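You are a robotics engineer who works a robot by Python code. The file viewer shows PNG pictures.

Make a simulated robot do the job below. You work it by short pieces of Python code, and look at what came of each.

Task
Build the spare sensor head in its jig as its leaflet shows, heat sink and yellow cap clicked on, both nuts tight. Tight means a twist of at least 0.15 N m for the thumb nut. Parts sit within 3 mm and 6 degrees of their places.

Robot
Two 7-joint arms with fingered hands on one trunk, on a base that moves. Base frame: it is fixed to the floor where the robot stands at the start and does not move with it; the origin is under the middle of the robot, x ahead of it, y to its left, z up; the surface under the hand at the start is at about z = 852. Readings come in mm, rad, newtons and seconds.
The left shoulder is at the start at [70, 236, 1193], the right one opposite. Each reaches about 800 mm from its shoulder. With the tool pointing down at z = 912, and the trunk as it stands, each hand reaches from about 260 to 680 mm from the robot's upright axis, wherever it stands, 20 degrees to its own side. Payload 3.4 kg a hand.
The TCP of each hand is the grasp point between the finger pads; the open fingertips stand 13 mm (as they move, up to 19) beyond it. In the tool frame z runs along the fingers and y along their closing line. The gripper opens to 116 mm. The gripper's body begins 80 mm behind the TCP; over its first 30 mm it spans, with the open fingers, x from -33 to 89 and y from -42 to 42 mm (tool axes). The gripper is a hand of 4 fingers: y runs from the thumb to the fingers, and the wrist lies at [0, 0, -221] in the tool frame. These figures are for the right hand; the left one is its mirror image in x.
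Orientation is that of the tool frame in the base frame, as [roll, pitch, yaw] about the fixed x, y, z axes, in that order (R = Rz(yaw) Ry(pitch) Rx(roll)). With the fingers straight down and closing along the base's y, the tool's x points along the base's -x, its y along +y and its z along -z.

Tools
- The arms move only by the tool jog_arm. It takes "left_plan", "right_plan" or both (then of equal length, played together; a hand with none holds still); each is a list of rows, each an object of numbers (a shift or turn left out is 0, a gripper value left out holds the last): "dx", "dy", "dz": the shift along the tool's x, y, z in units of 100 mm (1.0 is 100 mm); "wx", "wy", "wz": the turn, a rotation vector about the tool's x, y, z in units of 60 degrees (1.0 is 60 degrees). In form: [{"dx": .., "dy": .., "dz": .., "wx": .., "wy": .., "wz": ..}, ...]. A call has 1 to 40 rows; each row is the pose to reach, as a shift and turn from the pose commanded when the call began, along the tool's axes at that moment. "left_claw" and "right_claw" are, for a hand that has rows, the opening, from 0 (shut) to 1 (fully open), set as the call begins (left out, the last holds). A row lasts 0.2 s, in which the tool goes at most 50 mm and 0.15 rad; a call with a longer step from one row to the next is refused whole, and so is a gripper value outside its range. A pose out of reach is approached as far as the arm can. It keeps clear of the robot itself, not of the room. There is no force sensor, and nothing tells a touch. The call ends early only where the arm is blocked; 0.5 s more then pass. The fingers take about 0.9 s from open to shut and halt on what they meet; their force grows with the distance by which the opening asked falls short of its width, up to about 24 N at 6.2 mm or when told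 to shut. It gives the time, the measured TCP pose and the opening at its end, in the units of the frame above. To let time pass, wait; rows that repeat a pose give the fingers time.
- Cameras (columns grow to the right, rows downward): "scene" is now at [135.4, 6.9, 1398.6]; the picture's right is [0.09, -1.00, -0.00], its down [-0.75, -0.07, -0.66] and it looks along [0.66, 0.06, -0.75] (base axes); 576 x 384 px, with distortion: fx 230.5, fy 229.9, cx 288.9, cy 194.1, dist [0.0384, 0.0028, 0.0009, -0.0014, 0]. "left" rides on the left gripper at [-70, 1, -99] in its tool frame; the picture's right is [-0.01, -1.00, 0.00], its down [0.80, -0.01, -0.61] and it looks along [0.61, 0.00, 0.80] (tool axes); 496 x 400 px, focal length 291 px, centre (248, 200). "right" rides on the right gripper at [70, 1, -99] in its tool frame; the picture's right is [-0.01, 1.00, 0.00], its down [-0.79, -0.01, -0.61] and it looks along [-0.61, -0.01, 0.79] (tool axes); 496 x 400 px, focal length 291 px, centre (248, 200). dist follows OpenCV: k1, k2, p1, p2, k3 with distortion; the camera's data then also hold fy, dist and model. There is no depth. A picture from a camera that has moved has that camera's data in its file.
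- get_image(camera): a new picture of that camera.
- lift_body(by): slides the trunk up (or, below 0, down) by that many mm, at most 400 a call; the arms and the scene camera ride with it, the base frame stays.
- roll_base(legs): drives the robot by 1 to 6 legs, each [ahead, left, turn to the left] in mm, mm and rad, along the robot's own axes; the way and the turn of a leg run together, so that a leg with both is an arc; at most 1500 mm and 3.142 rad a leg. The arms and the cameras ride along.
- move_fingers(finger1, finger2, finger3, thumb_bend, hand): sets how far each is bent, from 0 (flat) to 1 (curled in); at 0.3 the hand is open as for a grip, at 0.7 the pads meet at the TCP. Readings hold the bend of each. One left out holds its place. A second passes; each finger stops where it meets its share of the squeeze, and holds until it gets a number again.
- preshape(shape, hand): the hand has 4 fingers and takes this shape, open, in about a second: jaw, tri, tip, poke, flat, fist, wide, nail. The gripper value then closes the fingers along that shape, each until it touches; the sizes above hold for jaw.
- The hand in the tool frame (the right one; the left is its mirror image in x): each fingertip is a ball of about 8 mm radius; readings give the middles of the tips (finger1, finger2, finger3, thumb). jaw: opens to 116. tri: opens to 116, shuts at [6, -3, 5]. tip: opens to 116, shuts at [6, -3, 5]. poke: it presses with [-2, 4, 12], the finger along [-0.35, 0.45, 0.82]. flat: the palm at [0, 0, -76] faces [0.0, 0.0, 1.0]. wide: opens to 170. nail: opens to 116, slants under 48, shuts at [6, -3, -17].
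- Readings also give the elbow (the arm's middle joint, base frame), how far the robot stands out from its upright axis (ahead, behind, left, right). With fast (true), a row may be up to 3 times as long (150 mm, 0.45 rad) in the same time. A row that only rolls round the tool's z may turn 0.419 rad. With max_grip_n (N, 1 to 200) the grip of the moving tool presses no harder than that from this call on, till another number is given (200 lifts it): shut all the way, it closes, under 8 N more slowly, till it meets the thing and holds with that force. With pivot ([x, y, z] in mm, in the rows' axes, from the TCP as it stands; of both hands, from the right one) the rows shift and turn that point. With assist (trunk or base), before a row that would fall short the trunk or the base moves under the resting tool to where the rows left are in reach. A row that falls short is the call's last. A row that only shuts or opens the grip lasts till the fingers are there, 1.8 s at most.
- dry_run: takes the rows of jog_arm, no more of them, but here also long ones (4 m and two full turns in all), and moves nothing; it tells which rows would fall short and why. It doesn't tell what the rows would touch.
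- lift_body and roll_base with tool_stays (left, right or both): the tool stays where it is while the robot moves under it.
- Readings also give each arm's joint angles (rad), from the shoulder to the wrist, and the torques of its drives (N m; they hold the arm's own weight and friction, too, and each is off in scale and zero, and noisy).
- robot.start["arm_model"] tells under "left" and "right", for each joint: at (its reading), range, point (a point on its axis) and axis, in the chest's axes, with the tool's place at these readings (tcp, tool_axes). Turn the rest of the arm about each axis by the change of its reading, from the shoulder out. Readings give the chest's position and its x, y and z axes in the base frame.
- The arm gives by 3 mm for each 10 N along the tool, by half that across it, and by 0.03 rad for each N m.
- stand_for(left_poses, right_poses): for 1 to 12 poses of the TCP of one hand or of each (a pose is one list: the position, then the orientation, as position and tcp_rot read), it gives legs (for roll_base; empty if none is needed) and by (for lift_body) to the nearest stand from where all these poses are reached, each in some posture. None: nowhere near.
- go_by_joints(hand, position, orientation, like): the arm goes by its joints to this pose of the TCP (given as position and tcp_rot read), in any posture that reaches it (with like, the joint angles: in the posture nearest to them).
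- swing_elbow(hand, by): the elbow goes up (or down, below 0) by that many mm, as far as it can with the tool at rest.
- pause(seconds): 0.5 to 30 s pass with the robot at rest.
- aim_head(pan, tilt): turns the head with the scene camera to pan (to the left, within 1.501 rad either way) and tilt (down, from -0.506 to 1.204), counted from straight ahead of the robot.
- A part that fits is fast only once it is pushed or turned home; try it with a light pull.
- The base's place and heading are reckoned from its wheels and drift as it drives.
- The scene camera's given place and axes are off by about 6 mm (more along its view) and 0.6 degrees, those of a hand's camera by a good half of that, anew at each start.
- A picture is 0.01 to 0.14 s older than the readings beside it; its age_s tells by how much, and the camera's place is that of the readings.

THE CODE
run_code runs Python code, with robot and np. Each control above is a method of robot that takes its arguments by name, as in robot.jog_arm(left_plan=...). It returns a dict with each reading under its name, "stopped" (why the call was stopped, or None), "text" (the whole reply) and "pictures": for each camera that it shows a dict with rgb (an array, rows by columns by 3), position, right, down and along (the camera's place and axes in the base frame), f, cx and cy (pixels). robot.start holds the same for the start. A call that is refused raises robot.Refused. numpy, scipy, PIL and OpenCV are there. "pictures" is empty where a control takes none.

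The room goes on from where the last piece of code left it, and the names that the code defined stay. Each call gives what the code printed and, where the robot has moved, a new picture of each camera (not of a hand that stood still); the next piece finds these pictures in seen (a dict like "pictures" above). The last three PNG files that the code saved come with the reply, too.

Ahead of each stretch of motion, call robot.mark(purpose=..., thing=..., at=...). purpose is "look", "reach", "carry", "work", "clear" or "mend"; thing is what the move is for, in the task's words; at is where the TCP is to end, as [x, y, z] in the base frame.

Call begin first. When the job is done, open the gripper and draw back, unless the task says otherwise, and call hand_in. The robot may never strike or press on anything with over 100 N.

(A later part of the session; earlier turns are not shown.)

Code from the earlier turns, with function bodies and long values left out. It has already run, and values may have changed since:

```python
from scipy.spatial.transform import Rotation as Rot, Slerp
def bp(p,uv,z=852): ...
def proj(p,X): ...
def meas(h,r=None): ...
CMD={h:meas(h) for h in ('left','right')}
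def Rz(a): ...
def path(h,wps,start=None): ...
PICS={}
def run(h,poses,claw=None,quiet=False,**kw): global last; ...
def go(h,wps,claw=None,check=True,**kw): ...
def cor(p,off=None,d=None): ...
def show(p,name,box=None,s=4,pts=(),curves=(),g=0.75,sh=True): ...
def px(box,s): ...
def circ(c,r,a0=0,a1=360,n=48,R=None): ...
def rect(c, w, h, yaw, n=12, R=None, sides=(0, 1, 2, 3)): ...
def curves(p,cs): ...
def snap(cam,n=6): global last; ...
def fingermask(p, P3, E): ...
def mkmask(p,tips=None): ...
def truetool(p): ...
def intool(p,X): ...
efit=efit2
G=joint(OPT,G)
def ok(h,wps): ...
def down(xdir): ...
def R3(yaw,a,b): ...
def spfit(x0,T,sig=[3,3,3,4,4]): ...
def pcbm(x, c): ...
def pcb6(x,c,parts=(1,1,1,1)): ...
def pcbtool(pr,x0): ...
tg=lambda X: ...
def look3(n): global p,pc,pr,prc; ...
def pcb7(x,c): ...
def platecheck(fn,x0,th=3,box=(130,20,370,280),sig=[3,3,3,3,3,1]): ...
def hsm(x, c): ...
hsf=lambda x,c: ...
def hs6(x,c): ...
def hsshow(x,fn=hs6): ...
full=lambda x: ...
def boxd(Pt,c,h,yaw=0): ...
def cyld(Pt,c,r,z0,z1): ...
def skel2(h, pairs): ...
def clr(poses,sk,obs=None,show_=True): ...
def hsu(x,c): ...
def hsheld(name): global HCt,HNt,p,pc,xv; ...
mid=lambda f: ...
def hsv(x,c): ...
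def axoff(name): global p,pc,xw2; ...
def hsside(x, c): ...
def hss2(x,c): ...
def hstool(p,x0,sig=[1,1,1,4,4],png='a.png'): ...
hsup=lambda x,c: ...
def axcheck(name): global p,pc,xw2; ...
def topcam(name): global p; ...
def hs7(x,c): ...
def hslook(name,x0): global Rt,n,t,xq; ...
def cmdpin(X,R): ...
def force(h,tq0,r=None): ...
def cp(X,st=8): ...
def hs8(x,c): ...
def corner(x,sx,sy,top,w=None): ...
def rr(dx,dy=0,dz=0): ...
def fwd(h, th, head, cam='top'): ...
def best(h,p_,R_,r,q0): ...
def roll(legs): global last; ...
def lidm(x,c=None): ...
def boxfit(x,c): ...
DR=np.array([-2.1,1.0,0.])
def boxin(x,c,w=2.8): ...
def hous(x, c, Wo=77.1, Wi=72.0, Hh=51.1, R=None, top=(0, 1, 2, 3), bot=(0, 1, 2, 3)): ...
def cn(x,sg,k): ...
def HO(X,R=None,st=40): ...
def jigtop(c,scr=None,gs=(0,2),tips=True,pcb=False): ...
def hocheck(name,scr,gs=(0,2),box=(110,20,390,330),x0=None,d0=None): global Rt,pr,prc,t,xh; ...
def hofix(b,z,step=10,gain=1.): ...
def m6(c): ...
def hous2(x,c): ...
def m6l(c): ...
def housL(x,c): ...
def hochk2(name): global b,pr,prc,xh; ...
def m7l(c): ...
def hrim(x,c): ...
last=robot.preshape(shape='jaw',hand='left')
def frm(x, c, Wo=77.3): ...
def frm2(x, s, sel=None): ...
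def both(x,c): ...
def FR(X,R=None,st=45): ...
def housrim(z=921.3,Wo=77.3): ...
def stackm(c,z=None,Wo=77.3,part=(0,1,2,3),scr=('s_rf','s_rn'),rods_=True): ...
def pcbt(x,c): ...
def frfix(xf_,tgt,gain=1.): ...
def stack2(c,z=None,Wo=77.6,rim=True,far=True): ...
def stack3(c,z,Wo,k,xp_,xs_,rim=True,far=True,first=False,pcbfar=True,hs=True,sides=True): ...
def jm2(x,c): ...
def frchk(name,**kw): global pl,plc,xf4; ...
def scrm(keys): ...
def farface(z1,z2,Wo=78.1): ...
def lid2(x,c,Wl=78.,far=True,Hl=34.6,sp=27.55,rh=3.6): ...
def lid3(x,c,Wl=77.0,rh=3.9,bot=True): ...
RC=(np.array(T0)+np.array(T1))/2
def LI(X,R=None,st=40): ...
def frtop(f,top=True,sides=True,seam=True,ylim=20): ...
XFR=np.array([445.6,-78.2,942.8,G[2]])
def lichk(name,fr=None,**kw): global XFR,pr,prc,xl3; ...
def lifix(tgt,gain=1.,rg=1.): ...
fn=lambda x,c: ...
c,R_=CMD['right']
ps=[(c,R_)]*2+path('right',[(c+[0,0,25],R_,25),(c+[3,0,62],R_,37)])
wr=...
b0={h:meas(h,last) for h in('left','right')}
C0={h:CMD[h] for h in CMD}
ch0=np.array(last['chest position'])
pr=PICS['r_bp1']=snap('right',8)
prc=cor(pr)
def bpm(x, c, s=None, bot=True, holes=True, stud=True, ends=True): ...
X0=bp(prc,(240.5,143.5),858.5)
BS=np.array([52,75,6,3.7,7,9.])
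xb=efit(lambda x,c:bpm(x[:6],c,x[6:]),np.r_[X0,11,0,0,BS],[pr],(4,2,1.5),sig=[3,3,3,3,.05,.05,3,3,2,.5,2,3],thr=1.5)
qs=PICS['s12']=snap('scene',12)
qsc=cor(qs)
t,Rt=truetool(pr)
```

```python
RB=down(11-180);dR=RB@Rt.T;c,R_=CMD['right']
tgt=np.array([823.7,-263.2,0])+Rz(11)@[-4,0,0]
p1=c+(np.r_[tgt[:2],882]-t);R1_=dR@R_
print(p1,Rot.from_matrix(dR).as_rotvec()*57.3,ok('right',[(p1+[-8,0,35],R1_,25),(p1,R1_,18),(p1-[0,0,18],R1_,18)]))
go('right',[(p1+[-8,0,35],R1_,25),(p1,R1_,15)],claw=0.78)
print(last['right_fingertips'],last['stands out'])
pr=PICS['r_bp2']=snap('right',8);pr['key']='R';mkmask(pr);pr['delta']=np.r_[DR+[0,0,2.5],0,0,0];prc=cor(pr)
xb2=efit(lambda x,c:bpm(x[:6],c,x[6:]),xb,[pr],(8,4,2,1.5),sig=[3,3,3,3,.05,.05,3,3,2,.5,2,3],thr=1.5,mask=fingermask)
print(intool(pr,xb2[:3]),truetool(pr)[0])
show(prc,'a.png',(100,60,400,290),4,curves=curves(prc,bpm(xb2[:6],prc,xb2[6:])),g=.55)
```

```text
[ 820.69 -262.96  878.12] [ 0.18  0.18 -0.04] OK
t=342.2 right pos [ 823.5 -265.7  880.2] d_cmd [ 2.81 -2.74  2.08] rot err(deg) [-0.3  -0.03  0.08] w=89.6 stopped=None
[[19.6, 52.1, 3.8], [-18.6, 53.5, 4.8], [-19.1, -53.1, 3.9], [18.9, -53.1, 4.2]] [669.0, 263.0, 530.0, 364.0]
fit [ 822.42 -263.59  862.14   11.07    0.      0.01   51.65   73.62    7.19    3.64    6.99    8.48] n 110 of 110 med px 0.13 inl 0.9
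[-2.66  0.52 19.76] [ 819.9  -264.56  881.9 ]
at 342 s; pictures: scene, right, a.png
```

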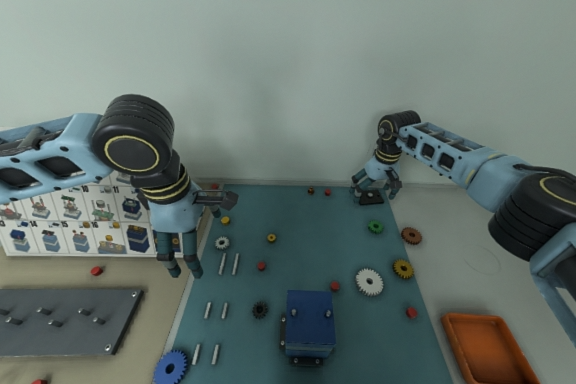

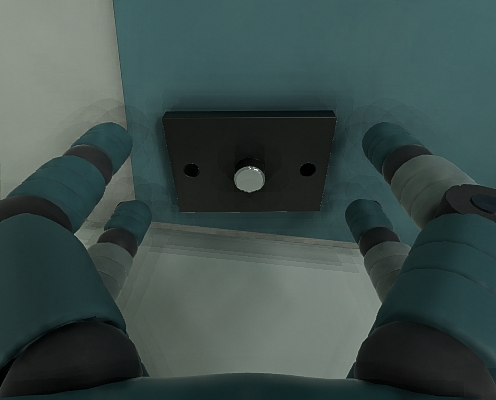

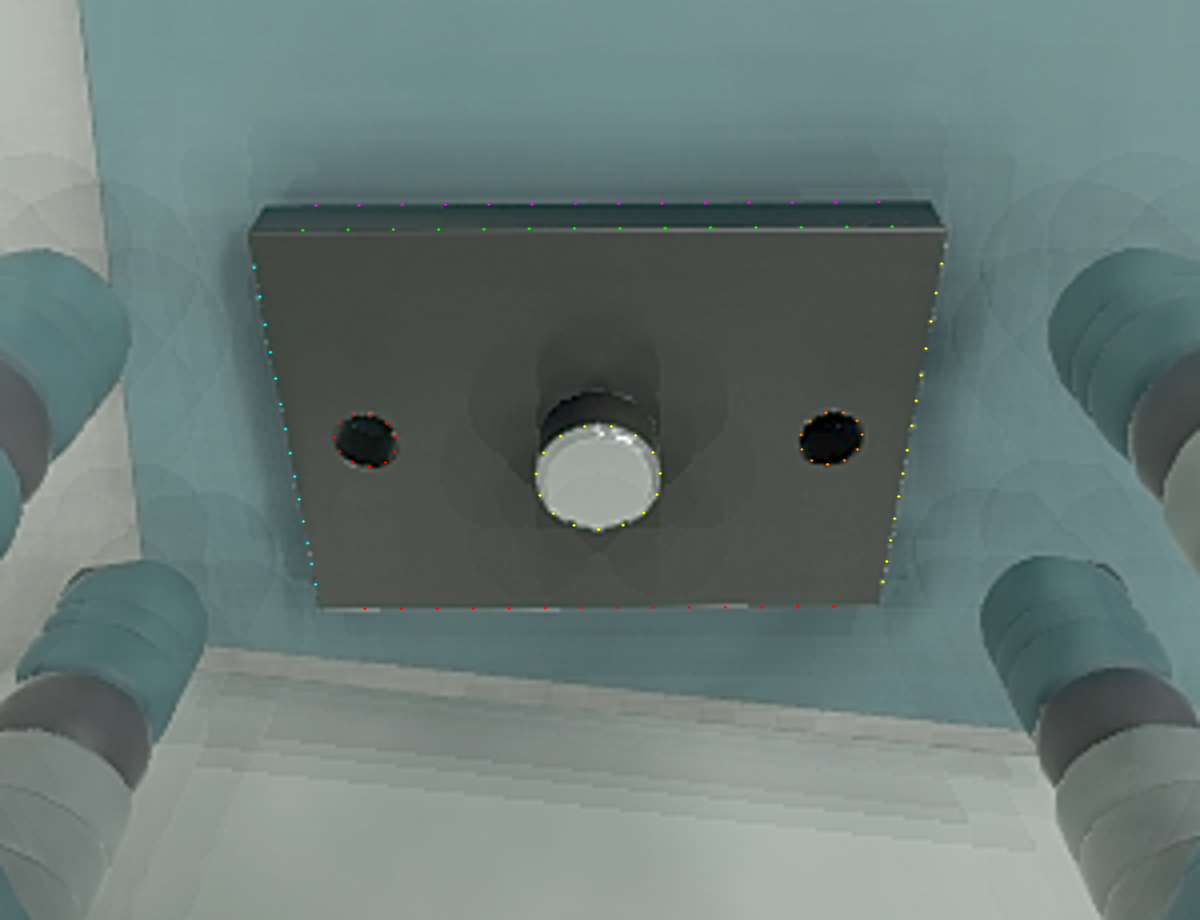

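```python
BS=xb2[6:].copy()
c,R_=CMD['right'];tq0=np.array(last['right_joint torques'])
go('right',[(c+R_@[0,.4,0]+[0,0,-10],R_,5),(c+R_@[0,.4,0]+[0,0,-14.3],R_,2.2)])
force('right',tq0)
pr=PICS['r_bp3']=snap('right',6);pr['key']='R';mkmask(pr);pr['delta']=np.r_[DR+[0,0,2.5],0,0,0];prc=cor(pr)
xb3=efit(lambda x,c:bpm(x,c),xb2[:6],[pr],(6,3,1.5),sig=[3,3,3,3,.3,.3],thr=1.5,mask=fingermask)
BPt=intool(pr,xb3[:3]);print(BPt,last['right_fingertips'])
if -4<BPt[2]<6.8 and abs(BPt[1])<2.5:
    run('right',[CMD['right']]*3,claw=0.52,max_grip_n=16);print(last['right_fingertips'])
    robot.mark(purpose='carry',thing='black plate',at=[447,-79,990])
    c,R_=CMD['right']
    go('right',[(c+[0,0,16],R_,6),(c+[-12,0,45],R_,15)])
    pr=PICS['r_bp4']=snap('right',8);pr['key']='R';mkmask(pr);pr['delta']=np.r_[DR+[0,0,2.5],0,0,0];prc=cor(pr)
    t,Rt=truetool(pr)
    xb4=efit(lambda x,c:bpm(x,c),[*(t+Rt@BPt),xb3[3],0,0],[pr],(6,3,1.5),sig=[3,3,3,3,3,3],thr=1.5,mask=fingermask)
    BPt=intool(pr,xb4[:3]);BPR=Rt.T@R3(*xb4[3:6]);print(BPt,last['right_fingertips'])
    show(prc,'a.png',(100,60,400,290),4,curves=curves(prc,bpm(xb4,prc)),g=.55)
```

```text
t=344.1 right pos [ 822.9 -263.4  865.3] d_cmd [ 2.28 -0.83  1.48] rot err(deg) [-0.3  -0.03  0.08] w=89.6 stopped=None
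force by the hand [-0.7 -0.1  1.8] res [ 0.13 -0.16 -0.34 -0.11  0.02  0.    0.01]
fit [ 822.8  -263.25  861.94   11.     -0.17    0.28] n 101 of 110 med px 0.16 inl 0.84
[-1.89 -0.46  4.74] [[19.6, 52.1, 3.8], [-18.6, 53.5, 4.8], [-19.1, -53.1, 3.9], [18.9, -53.1, 4.2]]
t=345.4 right pos [ 823.5 -263.8  864.5] d_cmd [ 2.88 -1.23  0.68] rot err(deg) [-0.18 -0.01  0.02] w=67.1 stopped=None
[[19.4, 42.3, 5.1], [-19.2, 42.0, 4.4], [-18.3, -42.6, 5.5], [19.2, -40.9, 4.3]]
t=347.2 right pos [ 811.1 -265.6  909.1] d_cmd [ 2.48 -3.03  0.28] rot err(deg) [-0.28 -0.15  0.02] w=66.4 stopped=None
fit [ 811.17 -262.06  905.61   10.75   -0.56    0.12] n 87 of 110 med px 0.14 inl 0.92
[-2.34  0.36  5.67] [[19.4, 42.3, 5.1], [-19.2, 42.0, 4.4], [-18.3, -42.6, 5.5], [19.2, -40.9, 4.3]]
at 347 s; pictures: scene, right, a.png
```

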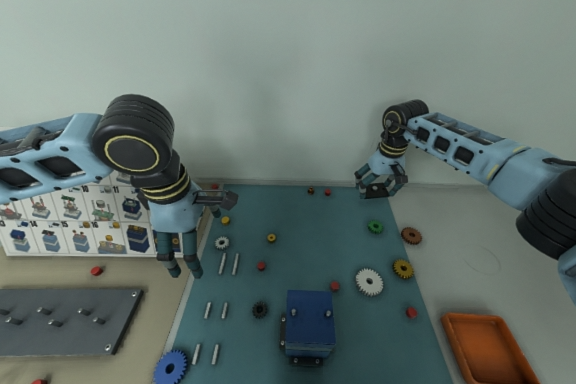

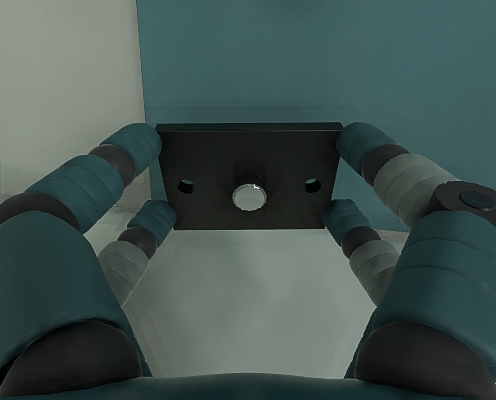

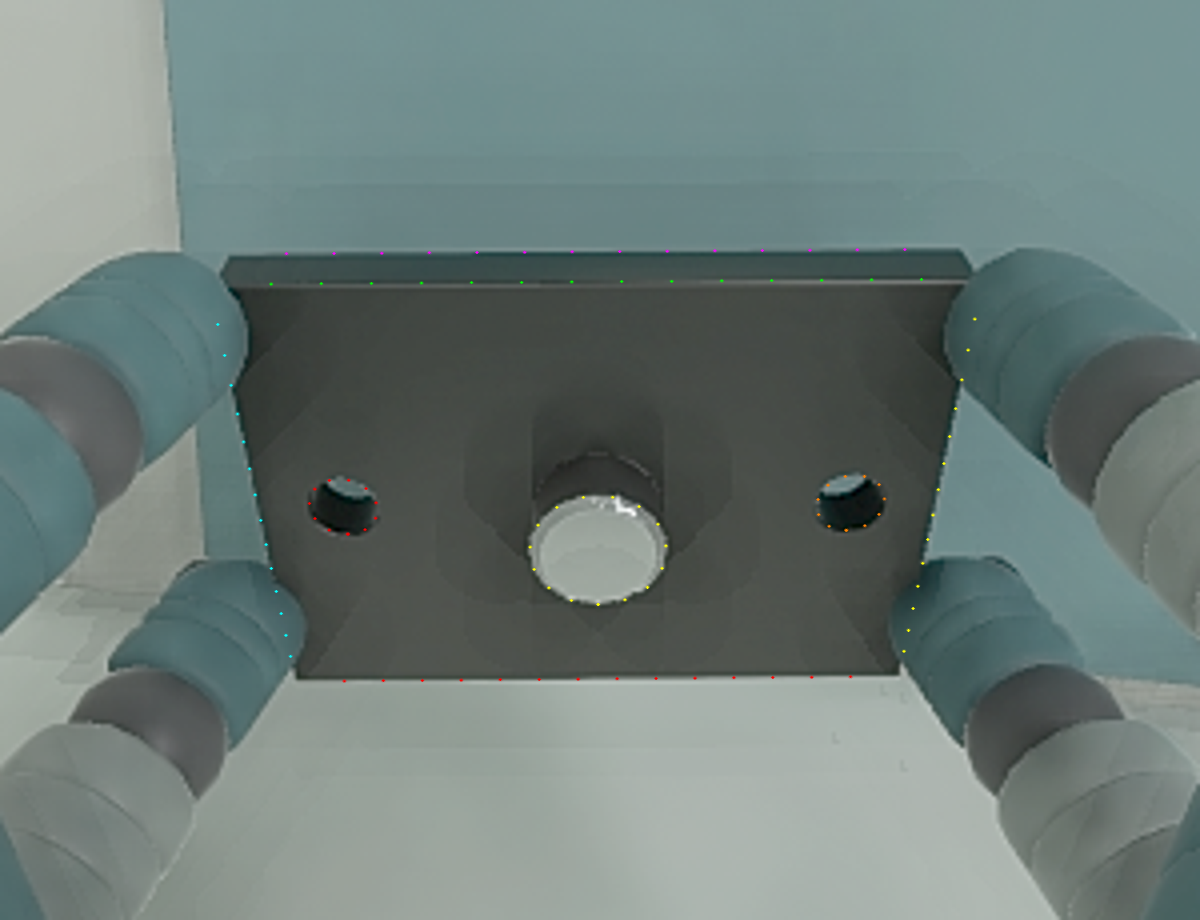

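```python
RBp=Rz(G[2]+180)@BPR.T
print(Rot.from_matrix(RBp@down(2.3).T).as_rotvec()*57.3)
def BP(X,R=None,st=30):
    R=RBp if R is None else R;return (np.array(X,float)-DR-R@BPt-[2.5,0,1.5],R,st,.14)
wr=[(np.array([770,-255,925.]),down(-160),18,.14),(np.array([650,-200,960.]),down(-105),25,.14),(np.array([545,-130,1015.]),down(-45),25,.14),BP([RC[0]+15,RC[1]-5,1020],st=22),BP([RC[0],RC[1],1016],st=10)]
print(ok('right',wr),len(path('right',wr)))
go('right',wr)
pr=PICS['r_bp5']=snap('right',8);pr['key']='R';mkmask(pr);pr['delta']=np.r_[DR+[0,0,2.0],0,0,0];prc=cor(pr)
XLT=np.array([445.6,-78.0,978.6,2.27])
show(prc,'a.png',(110,0,390,280),4,curves=curves(prc,scrm(('s_fl','s_fr'))+frtop(XFR,sides=False)+[(k,0) for k in rect(XLT[:3],77,77,XLT[3],14)]),g=.6)
print(last['right_fingertips'])
```

```text
[-0.39  0.16  0.31]
OK 26
t=353.4 right pos [ 448.6  -79.4 1022. ] d_cmd [ 1.82 -0.93  1.84] rot err(deg) [ 0.13 -0.12 -0.15] w=59.8 stopped=None
[[19.4, 38.0, 4.7], [-19.2, 38.1, 4.7], [-18.4, -38.4, 5.5], [18.3, -37.4, 4.7]]
at 353 s; pictures: scene, right, a.png
```

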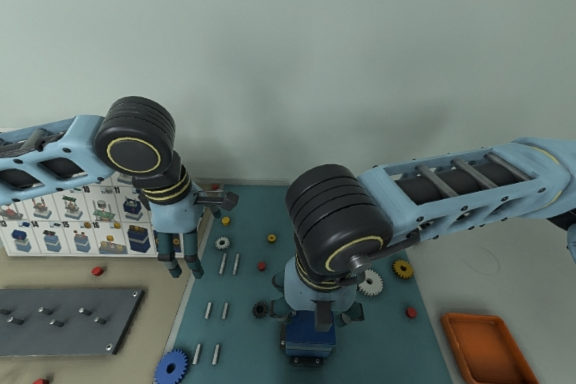

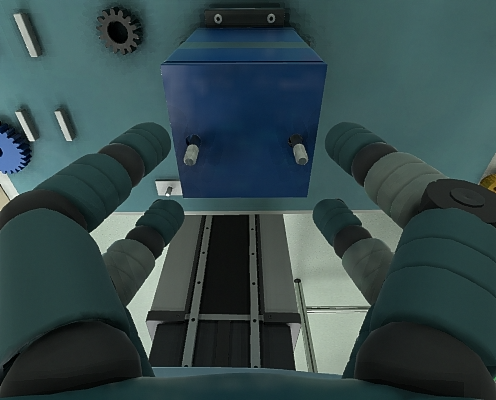

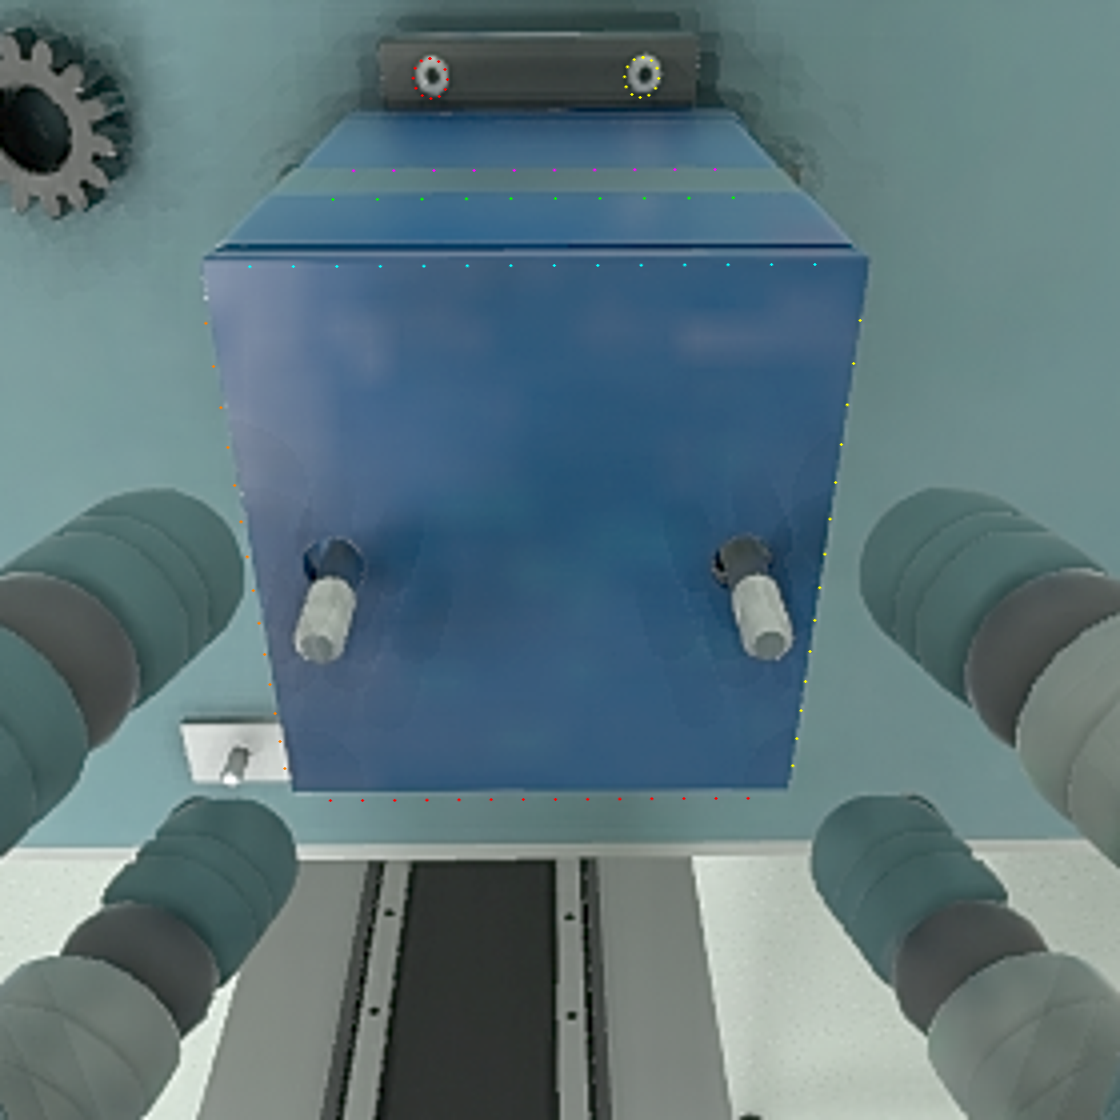

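```python
qs=PICS['s13']=snap('scene',12);qs['delta']=np.r_[DR,0,0,0];qsc=cor(qs)
pts=[proj(qsc,np.array([[x,y,853.]]))[0] for x,y in[(811,-263),(770,-255),(710,-228),(650,-200),(600,-165),(545,-130),(500,-100)]]
show(qsc,'a.png',(240,170,440,370),5,pts=pts)
show(cor(PICS['s12']),'b.png',(240,170,440,370),5,pts=pts)
```

```text
at 353 s; pictures: a.png, b.png
```

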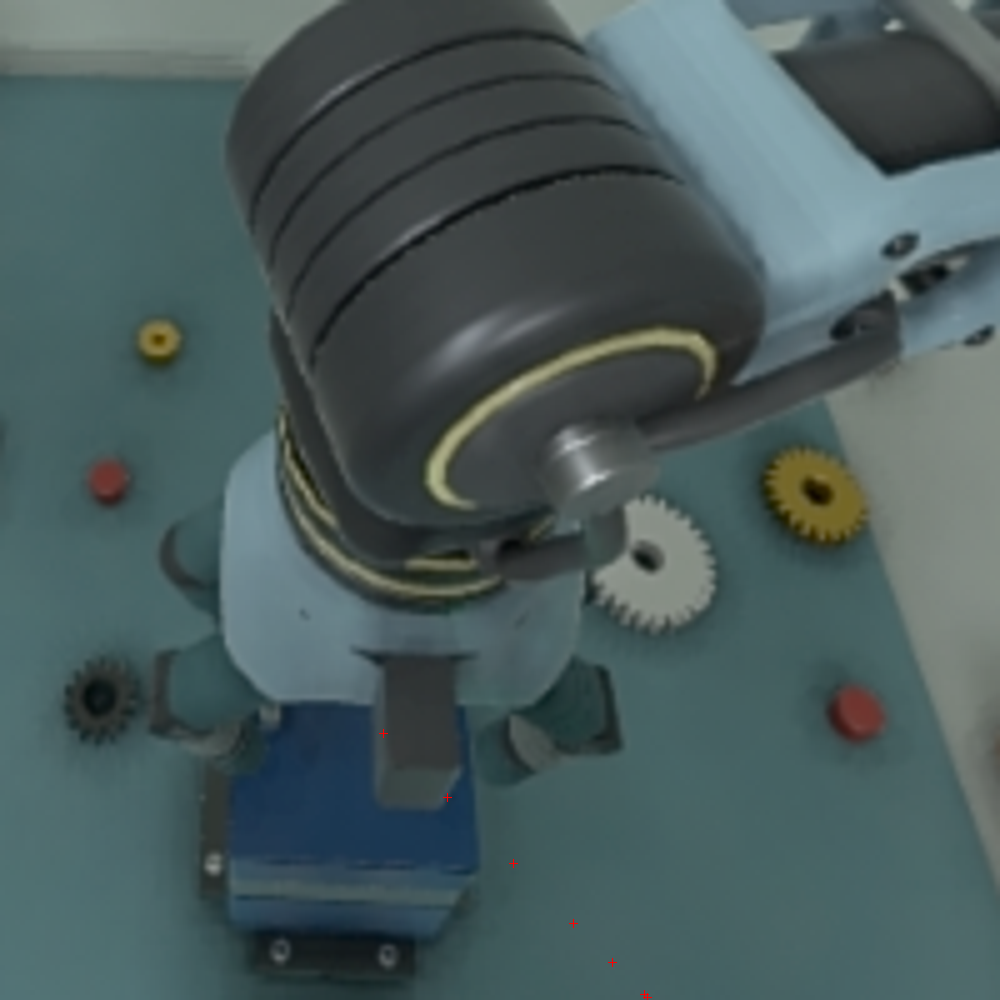

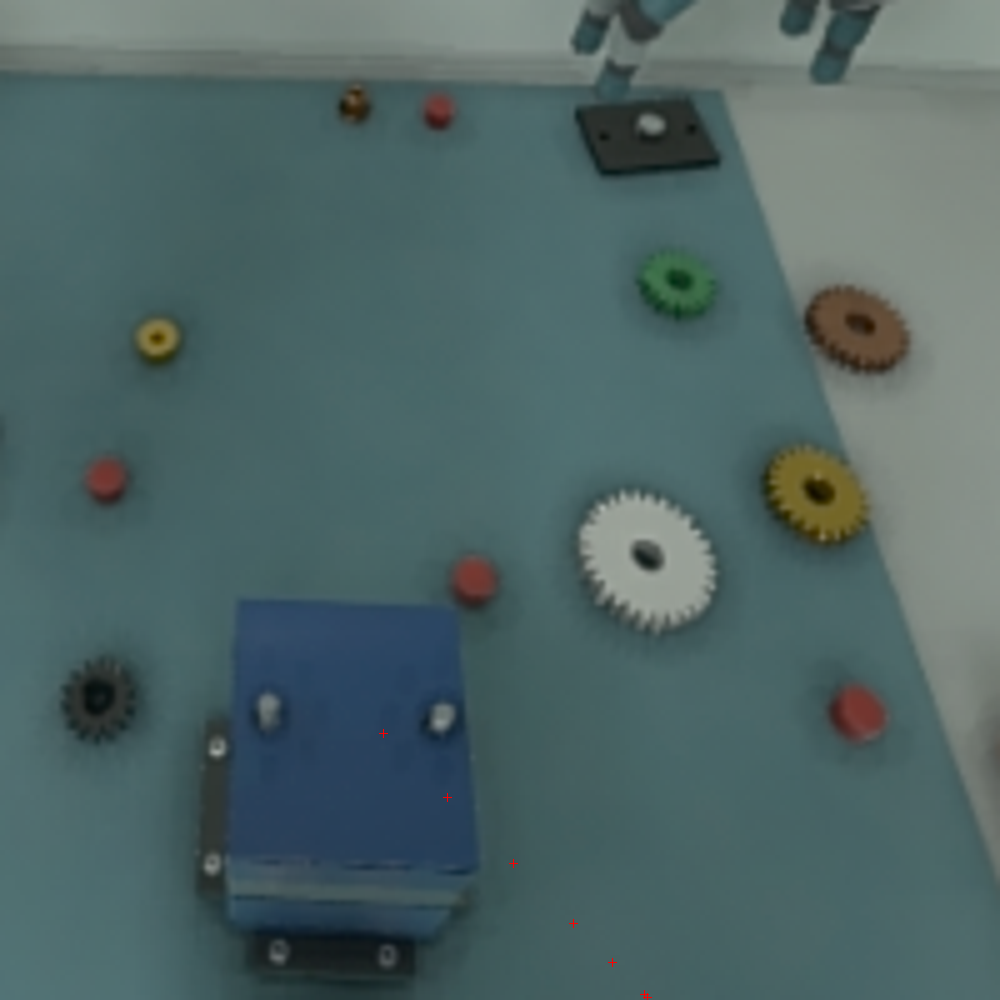

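```python
robot.mark(purpose='mend',thing='black plate',at=[690,-190,1020])
go('right',[(np.array([500,-100,1030.]),None,40),(np.array([680,-190,1020.]),down(-25),45,.14)],claw=0.78)
pr=PICS['r_bp6']=snap('right',6);pr['key']='R';mkmask(pr);pr['delta']=np.r_[DR+[0,0,2.0],0,0,0];prc=cor(pr)
qs=PICS['s14']=snap('scene',12);qs['delta']=np.r_[DR,0,0,0];qsc=cor(qs)
show(qsc,'a.png',(240,170,440,370),5);show(prc,'b.png',None,2)
```

```text
t=356.2 right pos [ 682.9 -193.3 1020.7] d_cmd [ 2.9 -3.3  0.7] rot err(deg) [-0.21  0.04 -0.1 ] w=91.6 stopped=None
at 356 s; pictures: scene, right, a.png, b.png
```

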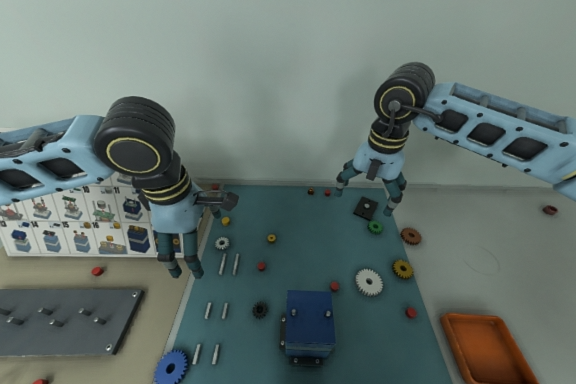

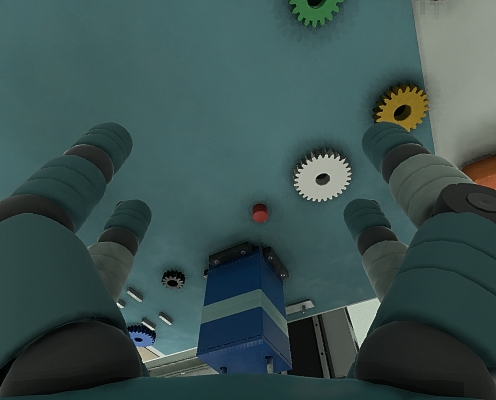

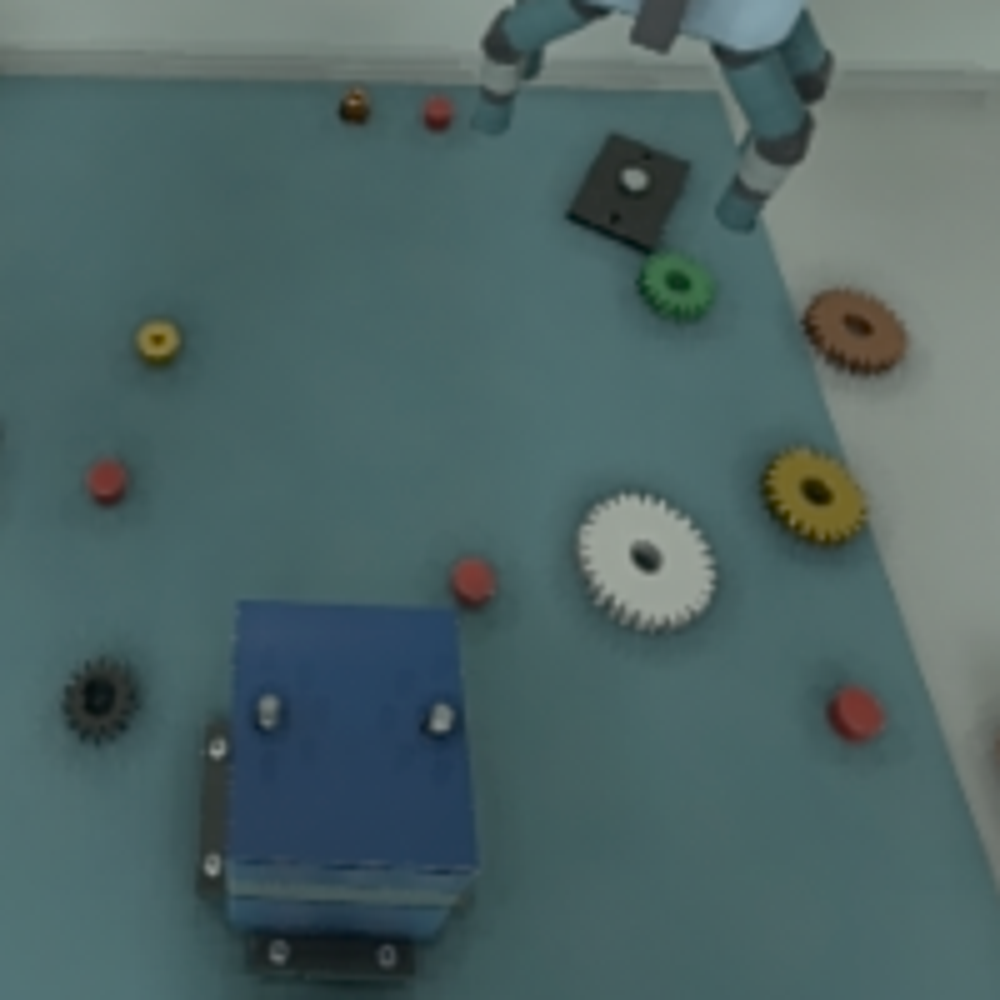

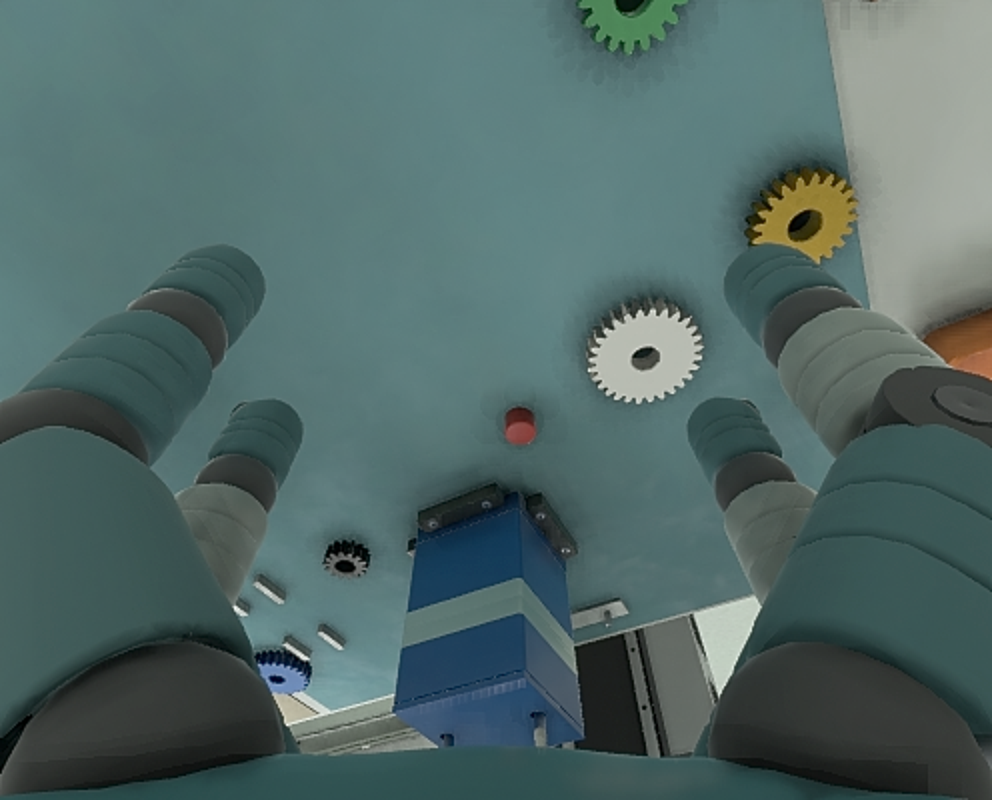

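```python
f=px((240,170),5)
def sb(u,v,z): return bp(qsc,f(u,v),z)
cs=np.array([sb(*uv,859.8) for uv in[(612,133),(690,162),(652,248),(567,213)]]);print(cs,cs.mean(0))
print('holes',sb(647,157,859.8),sb(615,218,859.8),'stud',sb(633,180,868.3),'gear',sb(678,282,864))
q12=cor(PICS['s12']);print('old stud by scene',bp(q12,f(650,124),868.3),'old holes',bp(q12,f(603,135),859.8),bp(q12,f(691,128),859.8))
print('gear by right cam',bp(prc,(315,-1),864),bp(prc,(289,4),864),bp(prc,(343,0),864),bp(prc,(312,26),864))
show(qsc,'a.png',(345,188,390,240),18)
```

```text
[[ 821.27 -241.63  859.8 ]
 [ 801.23 -284.98  859.8 ]
 [ 735.35 -252.25  859.8 ]
 [ 756.77 -207.29  859.8 ]] [ 778.66 -246.54  859.8 ]
holes [ 803.29 -259.98  859.8 ] [ 755.21 -234.45  859.8 ] stud [ 777.51 -245.84  868.3 ] gear [ 710.27 -261.13  864.  ]
old stud by scene [ 820.5  -261.97  868.3 ] old holes [ 817.02 -235.4   859.8 ] [ 826.81 -289.8   859.8 ]
gear by right cam [ 709.91 -261.33  864.  ] [ 715.19 -243.23  864.  ] [ 700.57 -279.54  864.  ] [ 694.59 -254.13  864.  ]
at 356 s; pictures: a.png
```

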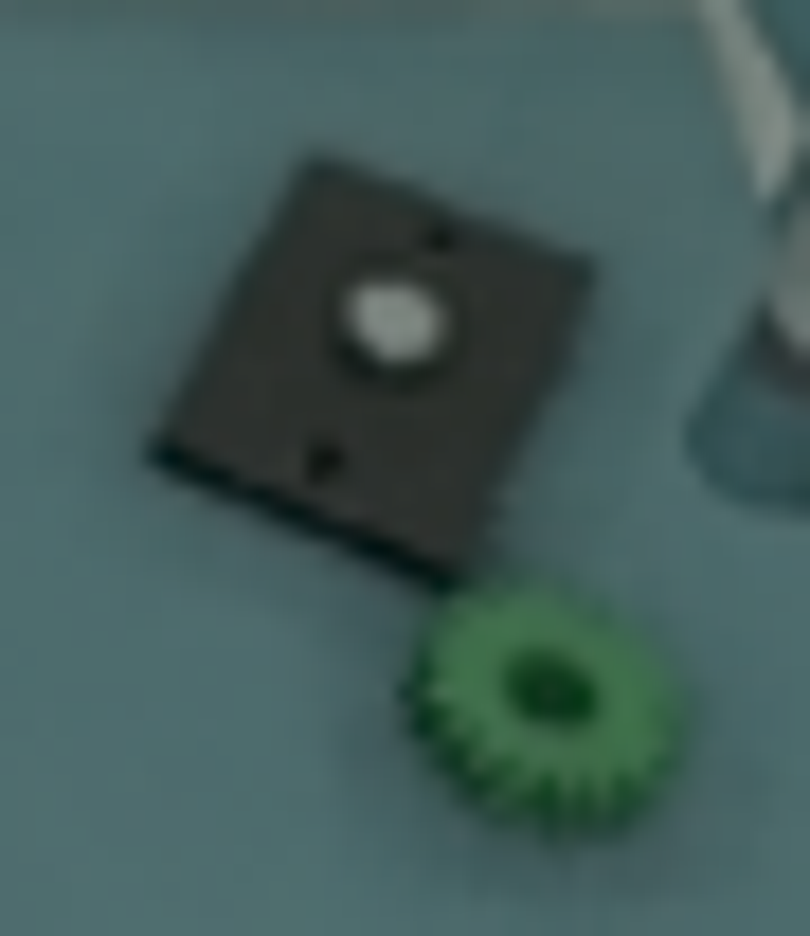

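```python
robot.mark(purpose='mend',thing='black plate',at=[782,-248,864])
RB=down(-27.5)
tg=np.array([779,-247.3,884.])-DR-[2.5,-2,2]
wr=[(tg+[-14,6,50],RB,40),(tg,RB,18)]
go('right',wr,claw=0.55)
print(last['right_fingertips'],last['stands out'],last['robot x, y, heading'])
pr=PICS['r_bp7']=snap('right',8);pr['key']='R';mkmask(pr);pr['delta']=np.r_[DR+[0,0,2.5],0,0,0];prc=cor(pr)
xb=efit(lambda x,c:bpm(x,c),[779.5,-247.3,862,62.5,0,0],[pr],(10,5,2,1.5),sig=[5,5,3,5,.05,.05],thr=1.5,mask=fingermask)
t,Rt=truetool(pr);print(intool(pr,xb[:3]),t,Rot.from_matrix(Rt.T@R3(*xb[3:])).as_euler('ZXY',degrees=True))
show(prc,'a.png',(100,40,400,290),4,curves=curves(prc,bpm(xb,prc)),g=.55)
```

```text
t=358.0 right pos [ 781.4 -246.8  883.3] d_cmd [ 2.8 -0.5  1.3] rot err(deg) [-0.13  0.2  -0.23] w=63.1 stopped=None
[[18.6, 39.1, 4.1], [-19.2, 39.2, 5.5], [-18.7, -40.7, 5.3], [19.5, -40.0, 5.0]] [669.0, 263.0, 530.0, 409.0] [200.9, -63.2, -0.001]
fit [ 780.62 -246.98  861.34   62.63   -0.      0.  ] n 74 of 110 med px 0.29 inl 0.69
[ 2.42 -0.22 23.31] [ 778.44 -246.14  884.66] [  89.81    0.21 -179.91]
at 358 s; pictures: scene, right, a.png
```

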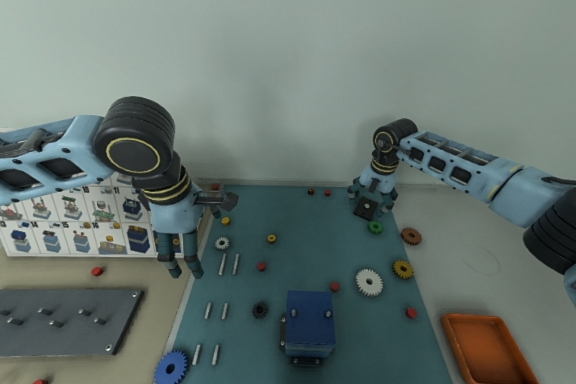

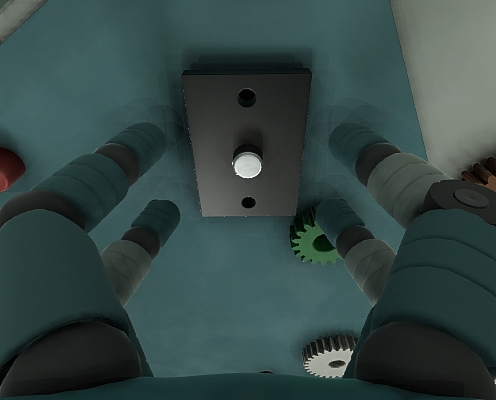

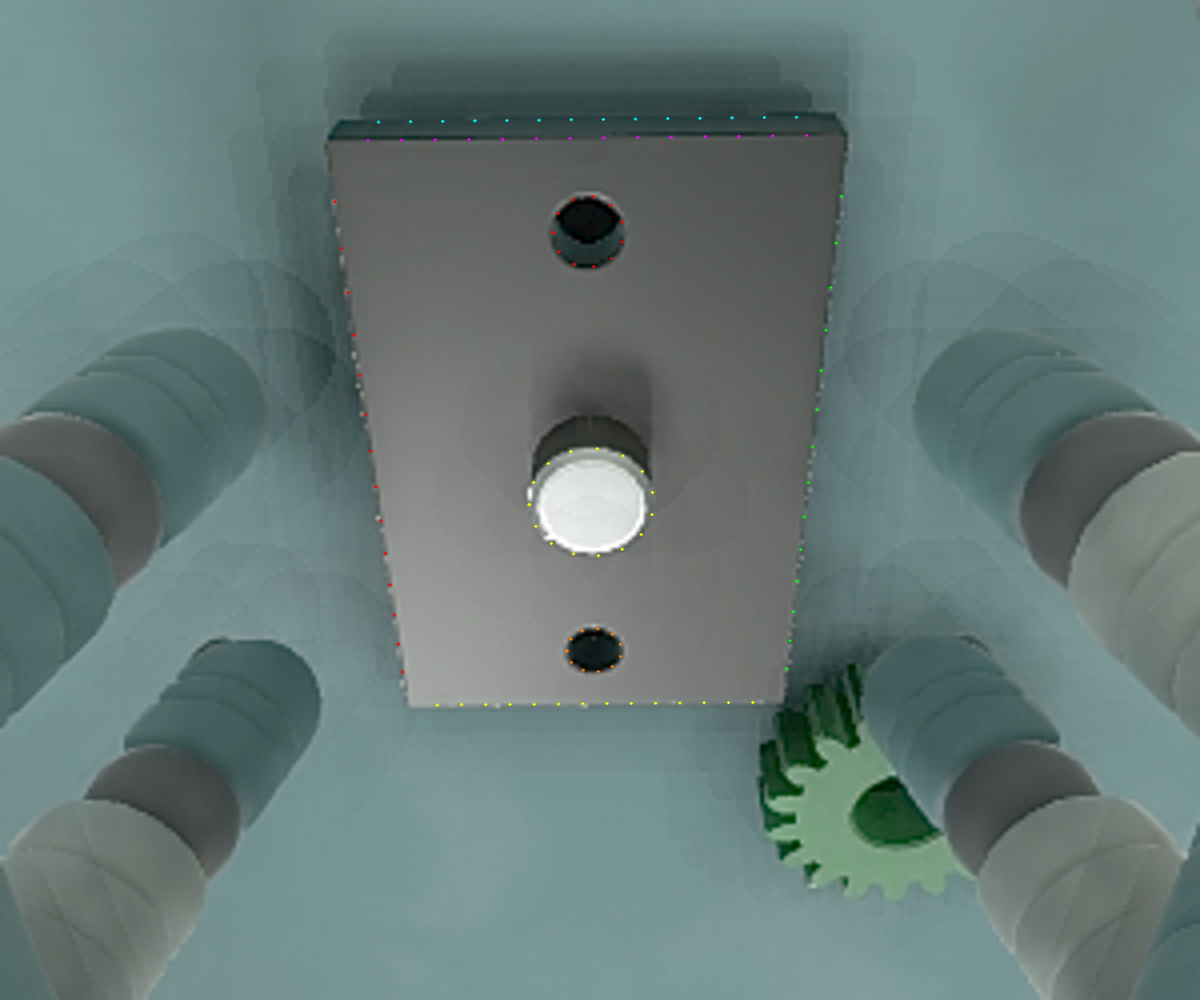

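```python
c,R_=CMD['right']
c1=c+R_@[1.5,-.2,0]
go('right',[(c1+[0,0,-14],R_,7)])
tq0=np.array(last['right_joint torques'])
go('right',[(c1+[0,0,-25],R_,2.5)])
force('right',tq0);print(last['right_fingertips'])
def bpchk(name,x0,rng=(6,3,1.5)):
    global pr,prc,xb,BPt,BPR
    pr=PICS['r_'+name]=snap('right',8);pr['key']='R';mkmask(pr);pr['delta']=np.r_[DR+[0,0,2.5],0,0,0];prc=cor(pr);t,Rt=truetool(pr)
    e=Rot.from_matrix(Rt@BPR).as_euler('ZXY',degrees=True)
    xb=efit(lambda x,c:bpm(x,c),[*(t+Rt@np.array(x0)),*e],[pr],rng,sig=[3,3,3,3,2,2],thr=1.5,mask=fingermask)
    BPt=intool(pr,xb[:3]);BPR=Rt.T@R3(*xb[3:]);print('in tool',BPt,Rot.from_matrix(BPR).as_euler('ZXY',degrees=True))
    show(prc,'a.png',(100,60,400,300),4,curves=curves(prc,bpm(xb,prc)),g=.55)
BPR=Rt.T@R3(*xb[3:])
bpchk('bp8',[.8,0,3.5])
```

```text
t=359.1 right pos [ 783.8 -249.   868.2] d_cmd [ 3.78 -2.18  0.2 ] rot err(deg) [-0.05  0.09 -0.23] w=63.1 stopped=None
t=360.4 right pos [ 782.7 -247.6  866.3] d_cmd [ 2.68 -0.78  9.3 ] rot err(deg) [ 0.05 -0.22 -0.17] w=63.0 stopped=None
force by the hand [ -3.5   0.6 -12.4] res [-0.23  0.11  0.45 -0.72  0.24 -0.02 -0.05]
[[18.9, 39.9, 4.7], [-19.7, 39.8, 3.5], [-18.7, -40.7, 5.3], [18.3, -39.4, 4.7]]
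fit [ 781.24 -248.35  862.15   62.05   -2.02   -1.46] n 85 of 110 med px 0.27 inl 0.72
in tool [ 1.16 -0.18  4.36] [ 90.41   1.87 178.68]
at 360 s; pictures: scene, right, a.png
```

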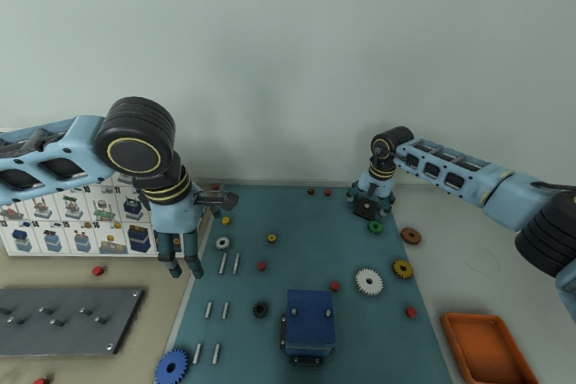

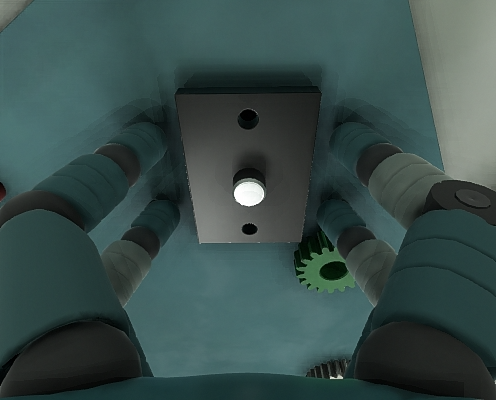

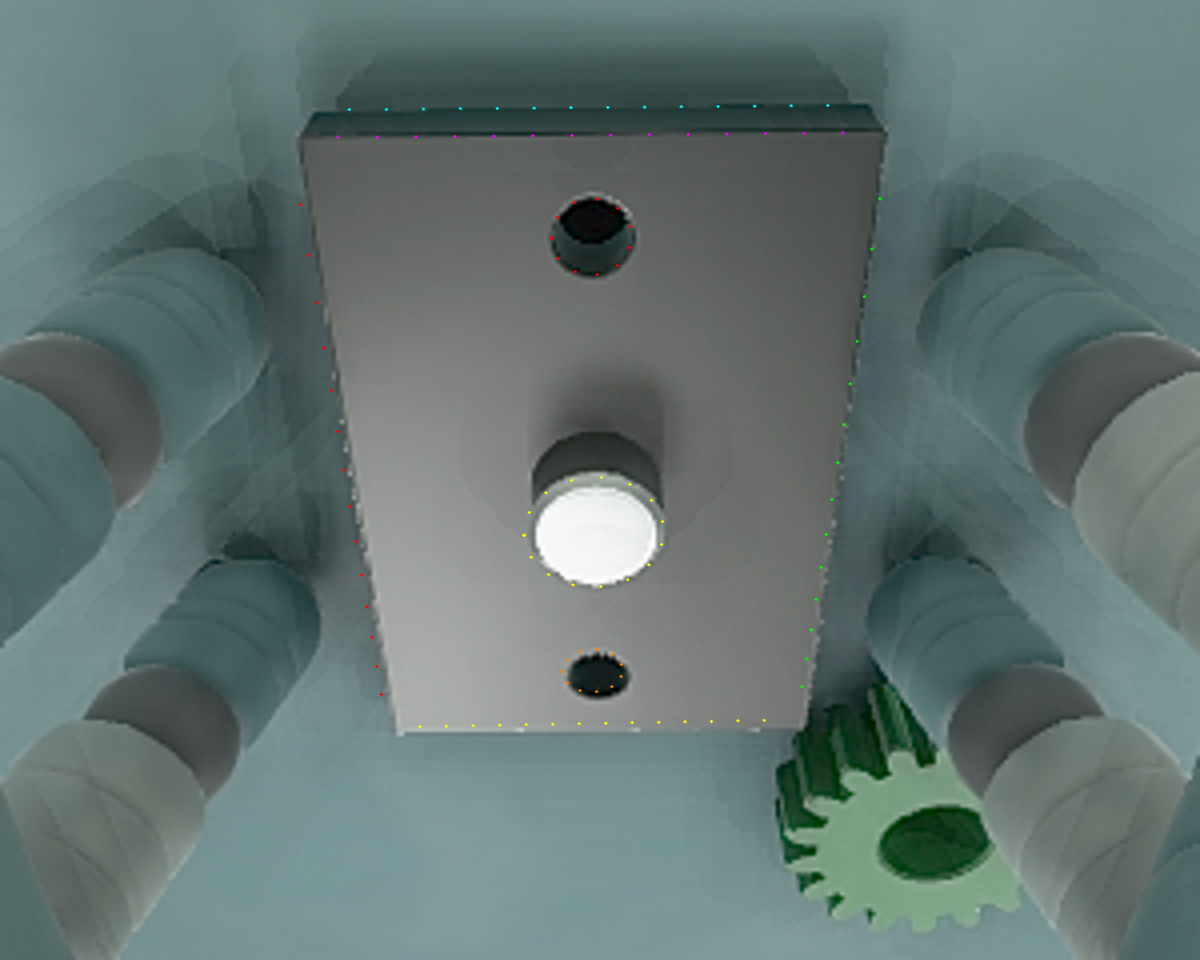

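```python
def bpm(x,c,s=None,bot=True,holes=True,stud=True,ends=True,pol=(1,-.5,-.5)):
    s=BS if s is None else s
    R_=R3(x[3],x[4],x[5]);c0=np.array(x[:3]);n=R_[:,2];rs=rect(c0,s[0],s[1],0,14,R_);rb=rect(c0-n*s[2],s[0],s[1],0,14,R_);o=[]
    for i in range(4):
        nrm=R_@(Rz(90*i)@[1.,0,0]);facing=(c['position']-c0-nrm*s[i%2]/2)@nrm>0
        if i%2 and not ends: continue
        if facing:
            o.append((rs[i],1))
            if bot:o.append((rb[i],-1))
        else: o.append((rs[i],pol))
    if holes: o+=[(circ(c0+R_@[0,s_*27.55,0],s[3],0,360,12,R_),-1) for s_ in(1,-1)]
    if stud: o+=[(circ(c0+n*s[5],s[4],0,360,16,R_),1)]
    return o
for k,x0 in[('r_bp2',xb2[:6]),('r_bp3',xb3),('r_bp7',[780.6,-247,861.3,62.6,0,0]),('r_bp8',[781.2,-248.3,862,62.6,0,0])]:
    p_=PICS[k]
    x=efit(lambda x,c:bpm(x[:6],c,x[6:],stud=False),np.r_[x0,BS],[p_],(3,2,1.5),sig=[3,3,3,3,.2,.2,.5,.5,.5,.3,.1,.1],thr=1.,mask=fingermask)
    print(k,intool(p_,x[:3]),p_['tcp'],p_['tips'][:,2].mean())
show(prc,'a.png',(100,60,400,300),4,curves=curves(prc,bpm(x[:6],prc,x[6:])),g=.55)
```

```text
fit [ 822.42 -263.59  862.22   11.03   -0.05    0.07   51.78   73.79    7.1     3.63    6.99    8.48] n 94 of 94 med px 0.11 inl 0.98
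r_bp2 [-2.66  0.52 19.68] [ 823.5 -265.7  880.2] 4.175
fit [ 822.93 -263.2   861.95   10.96   -0.07    0.3    51.93   73.86    7.15    3.68    6.99    8.48] n 94 of 94 med px 0.12 inl 0.97
r_bp3 [-2.02 -0.44  4.74] [ 822.9 -263.4  865.3] 4.175
fit [ 780.54 -246.86  861.43   62.71   -0.19   -0.02   52.     73.93    8.25    3.77    6.99    8.48] n 92 of 94 med px 0.09 inl 0.99
r_bp7 [ 2.28 -0.29 23.22] [ 781.4 -246.8  883.3] 4.975
fit [ 780.32 -248.35  861.38   62.72   -0.1    -0.02   51.9    73.93    8.21    3.81    6.99    8.48] n 94 of 94 med px 0.11 inl 1.0
r_bp8 [0.34 0.25 5.13] [ 782.7 -247.6  866.3] 4.55
at 360 s; pictures: a.png
```

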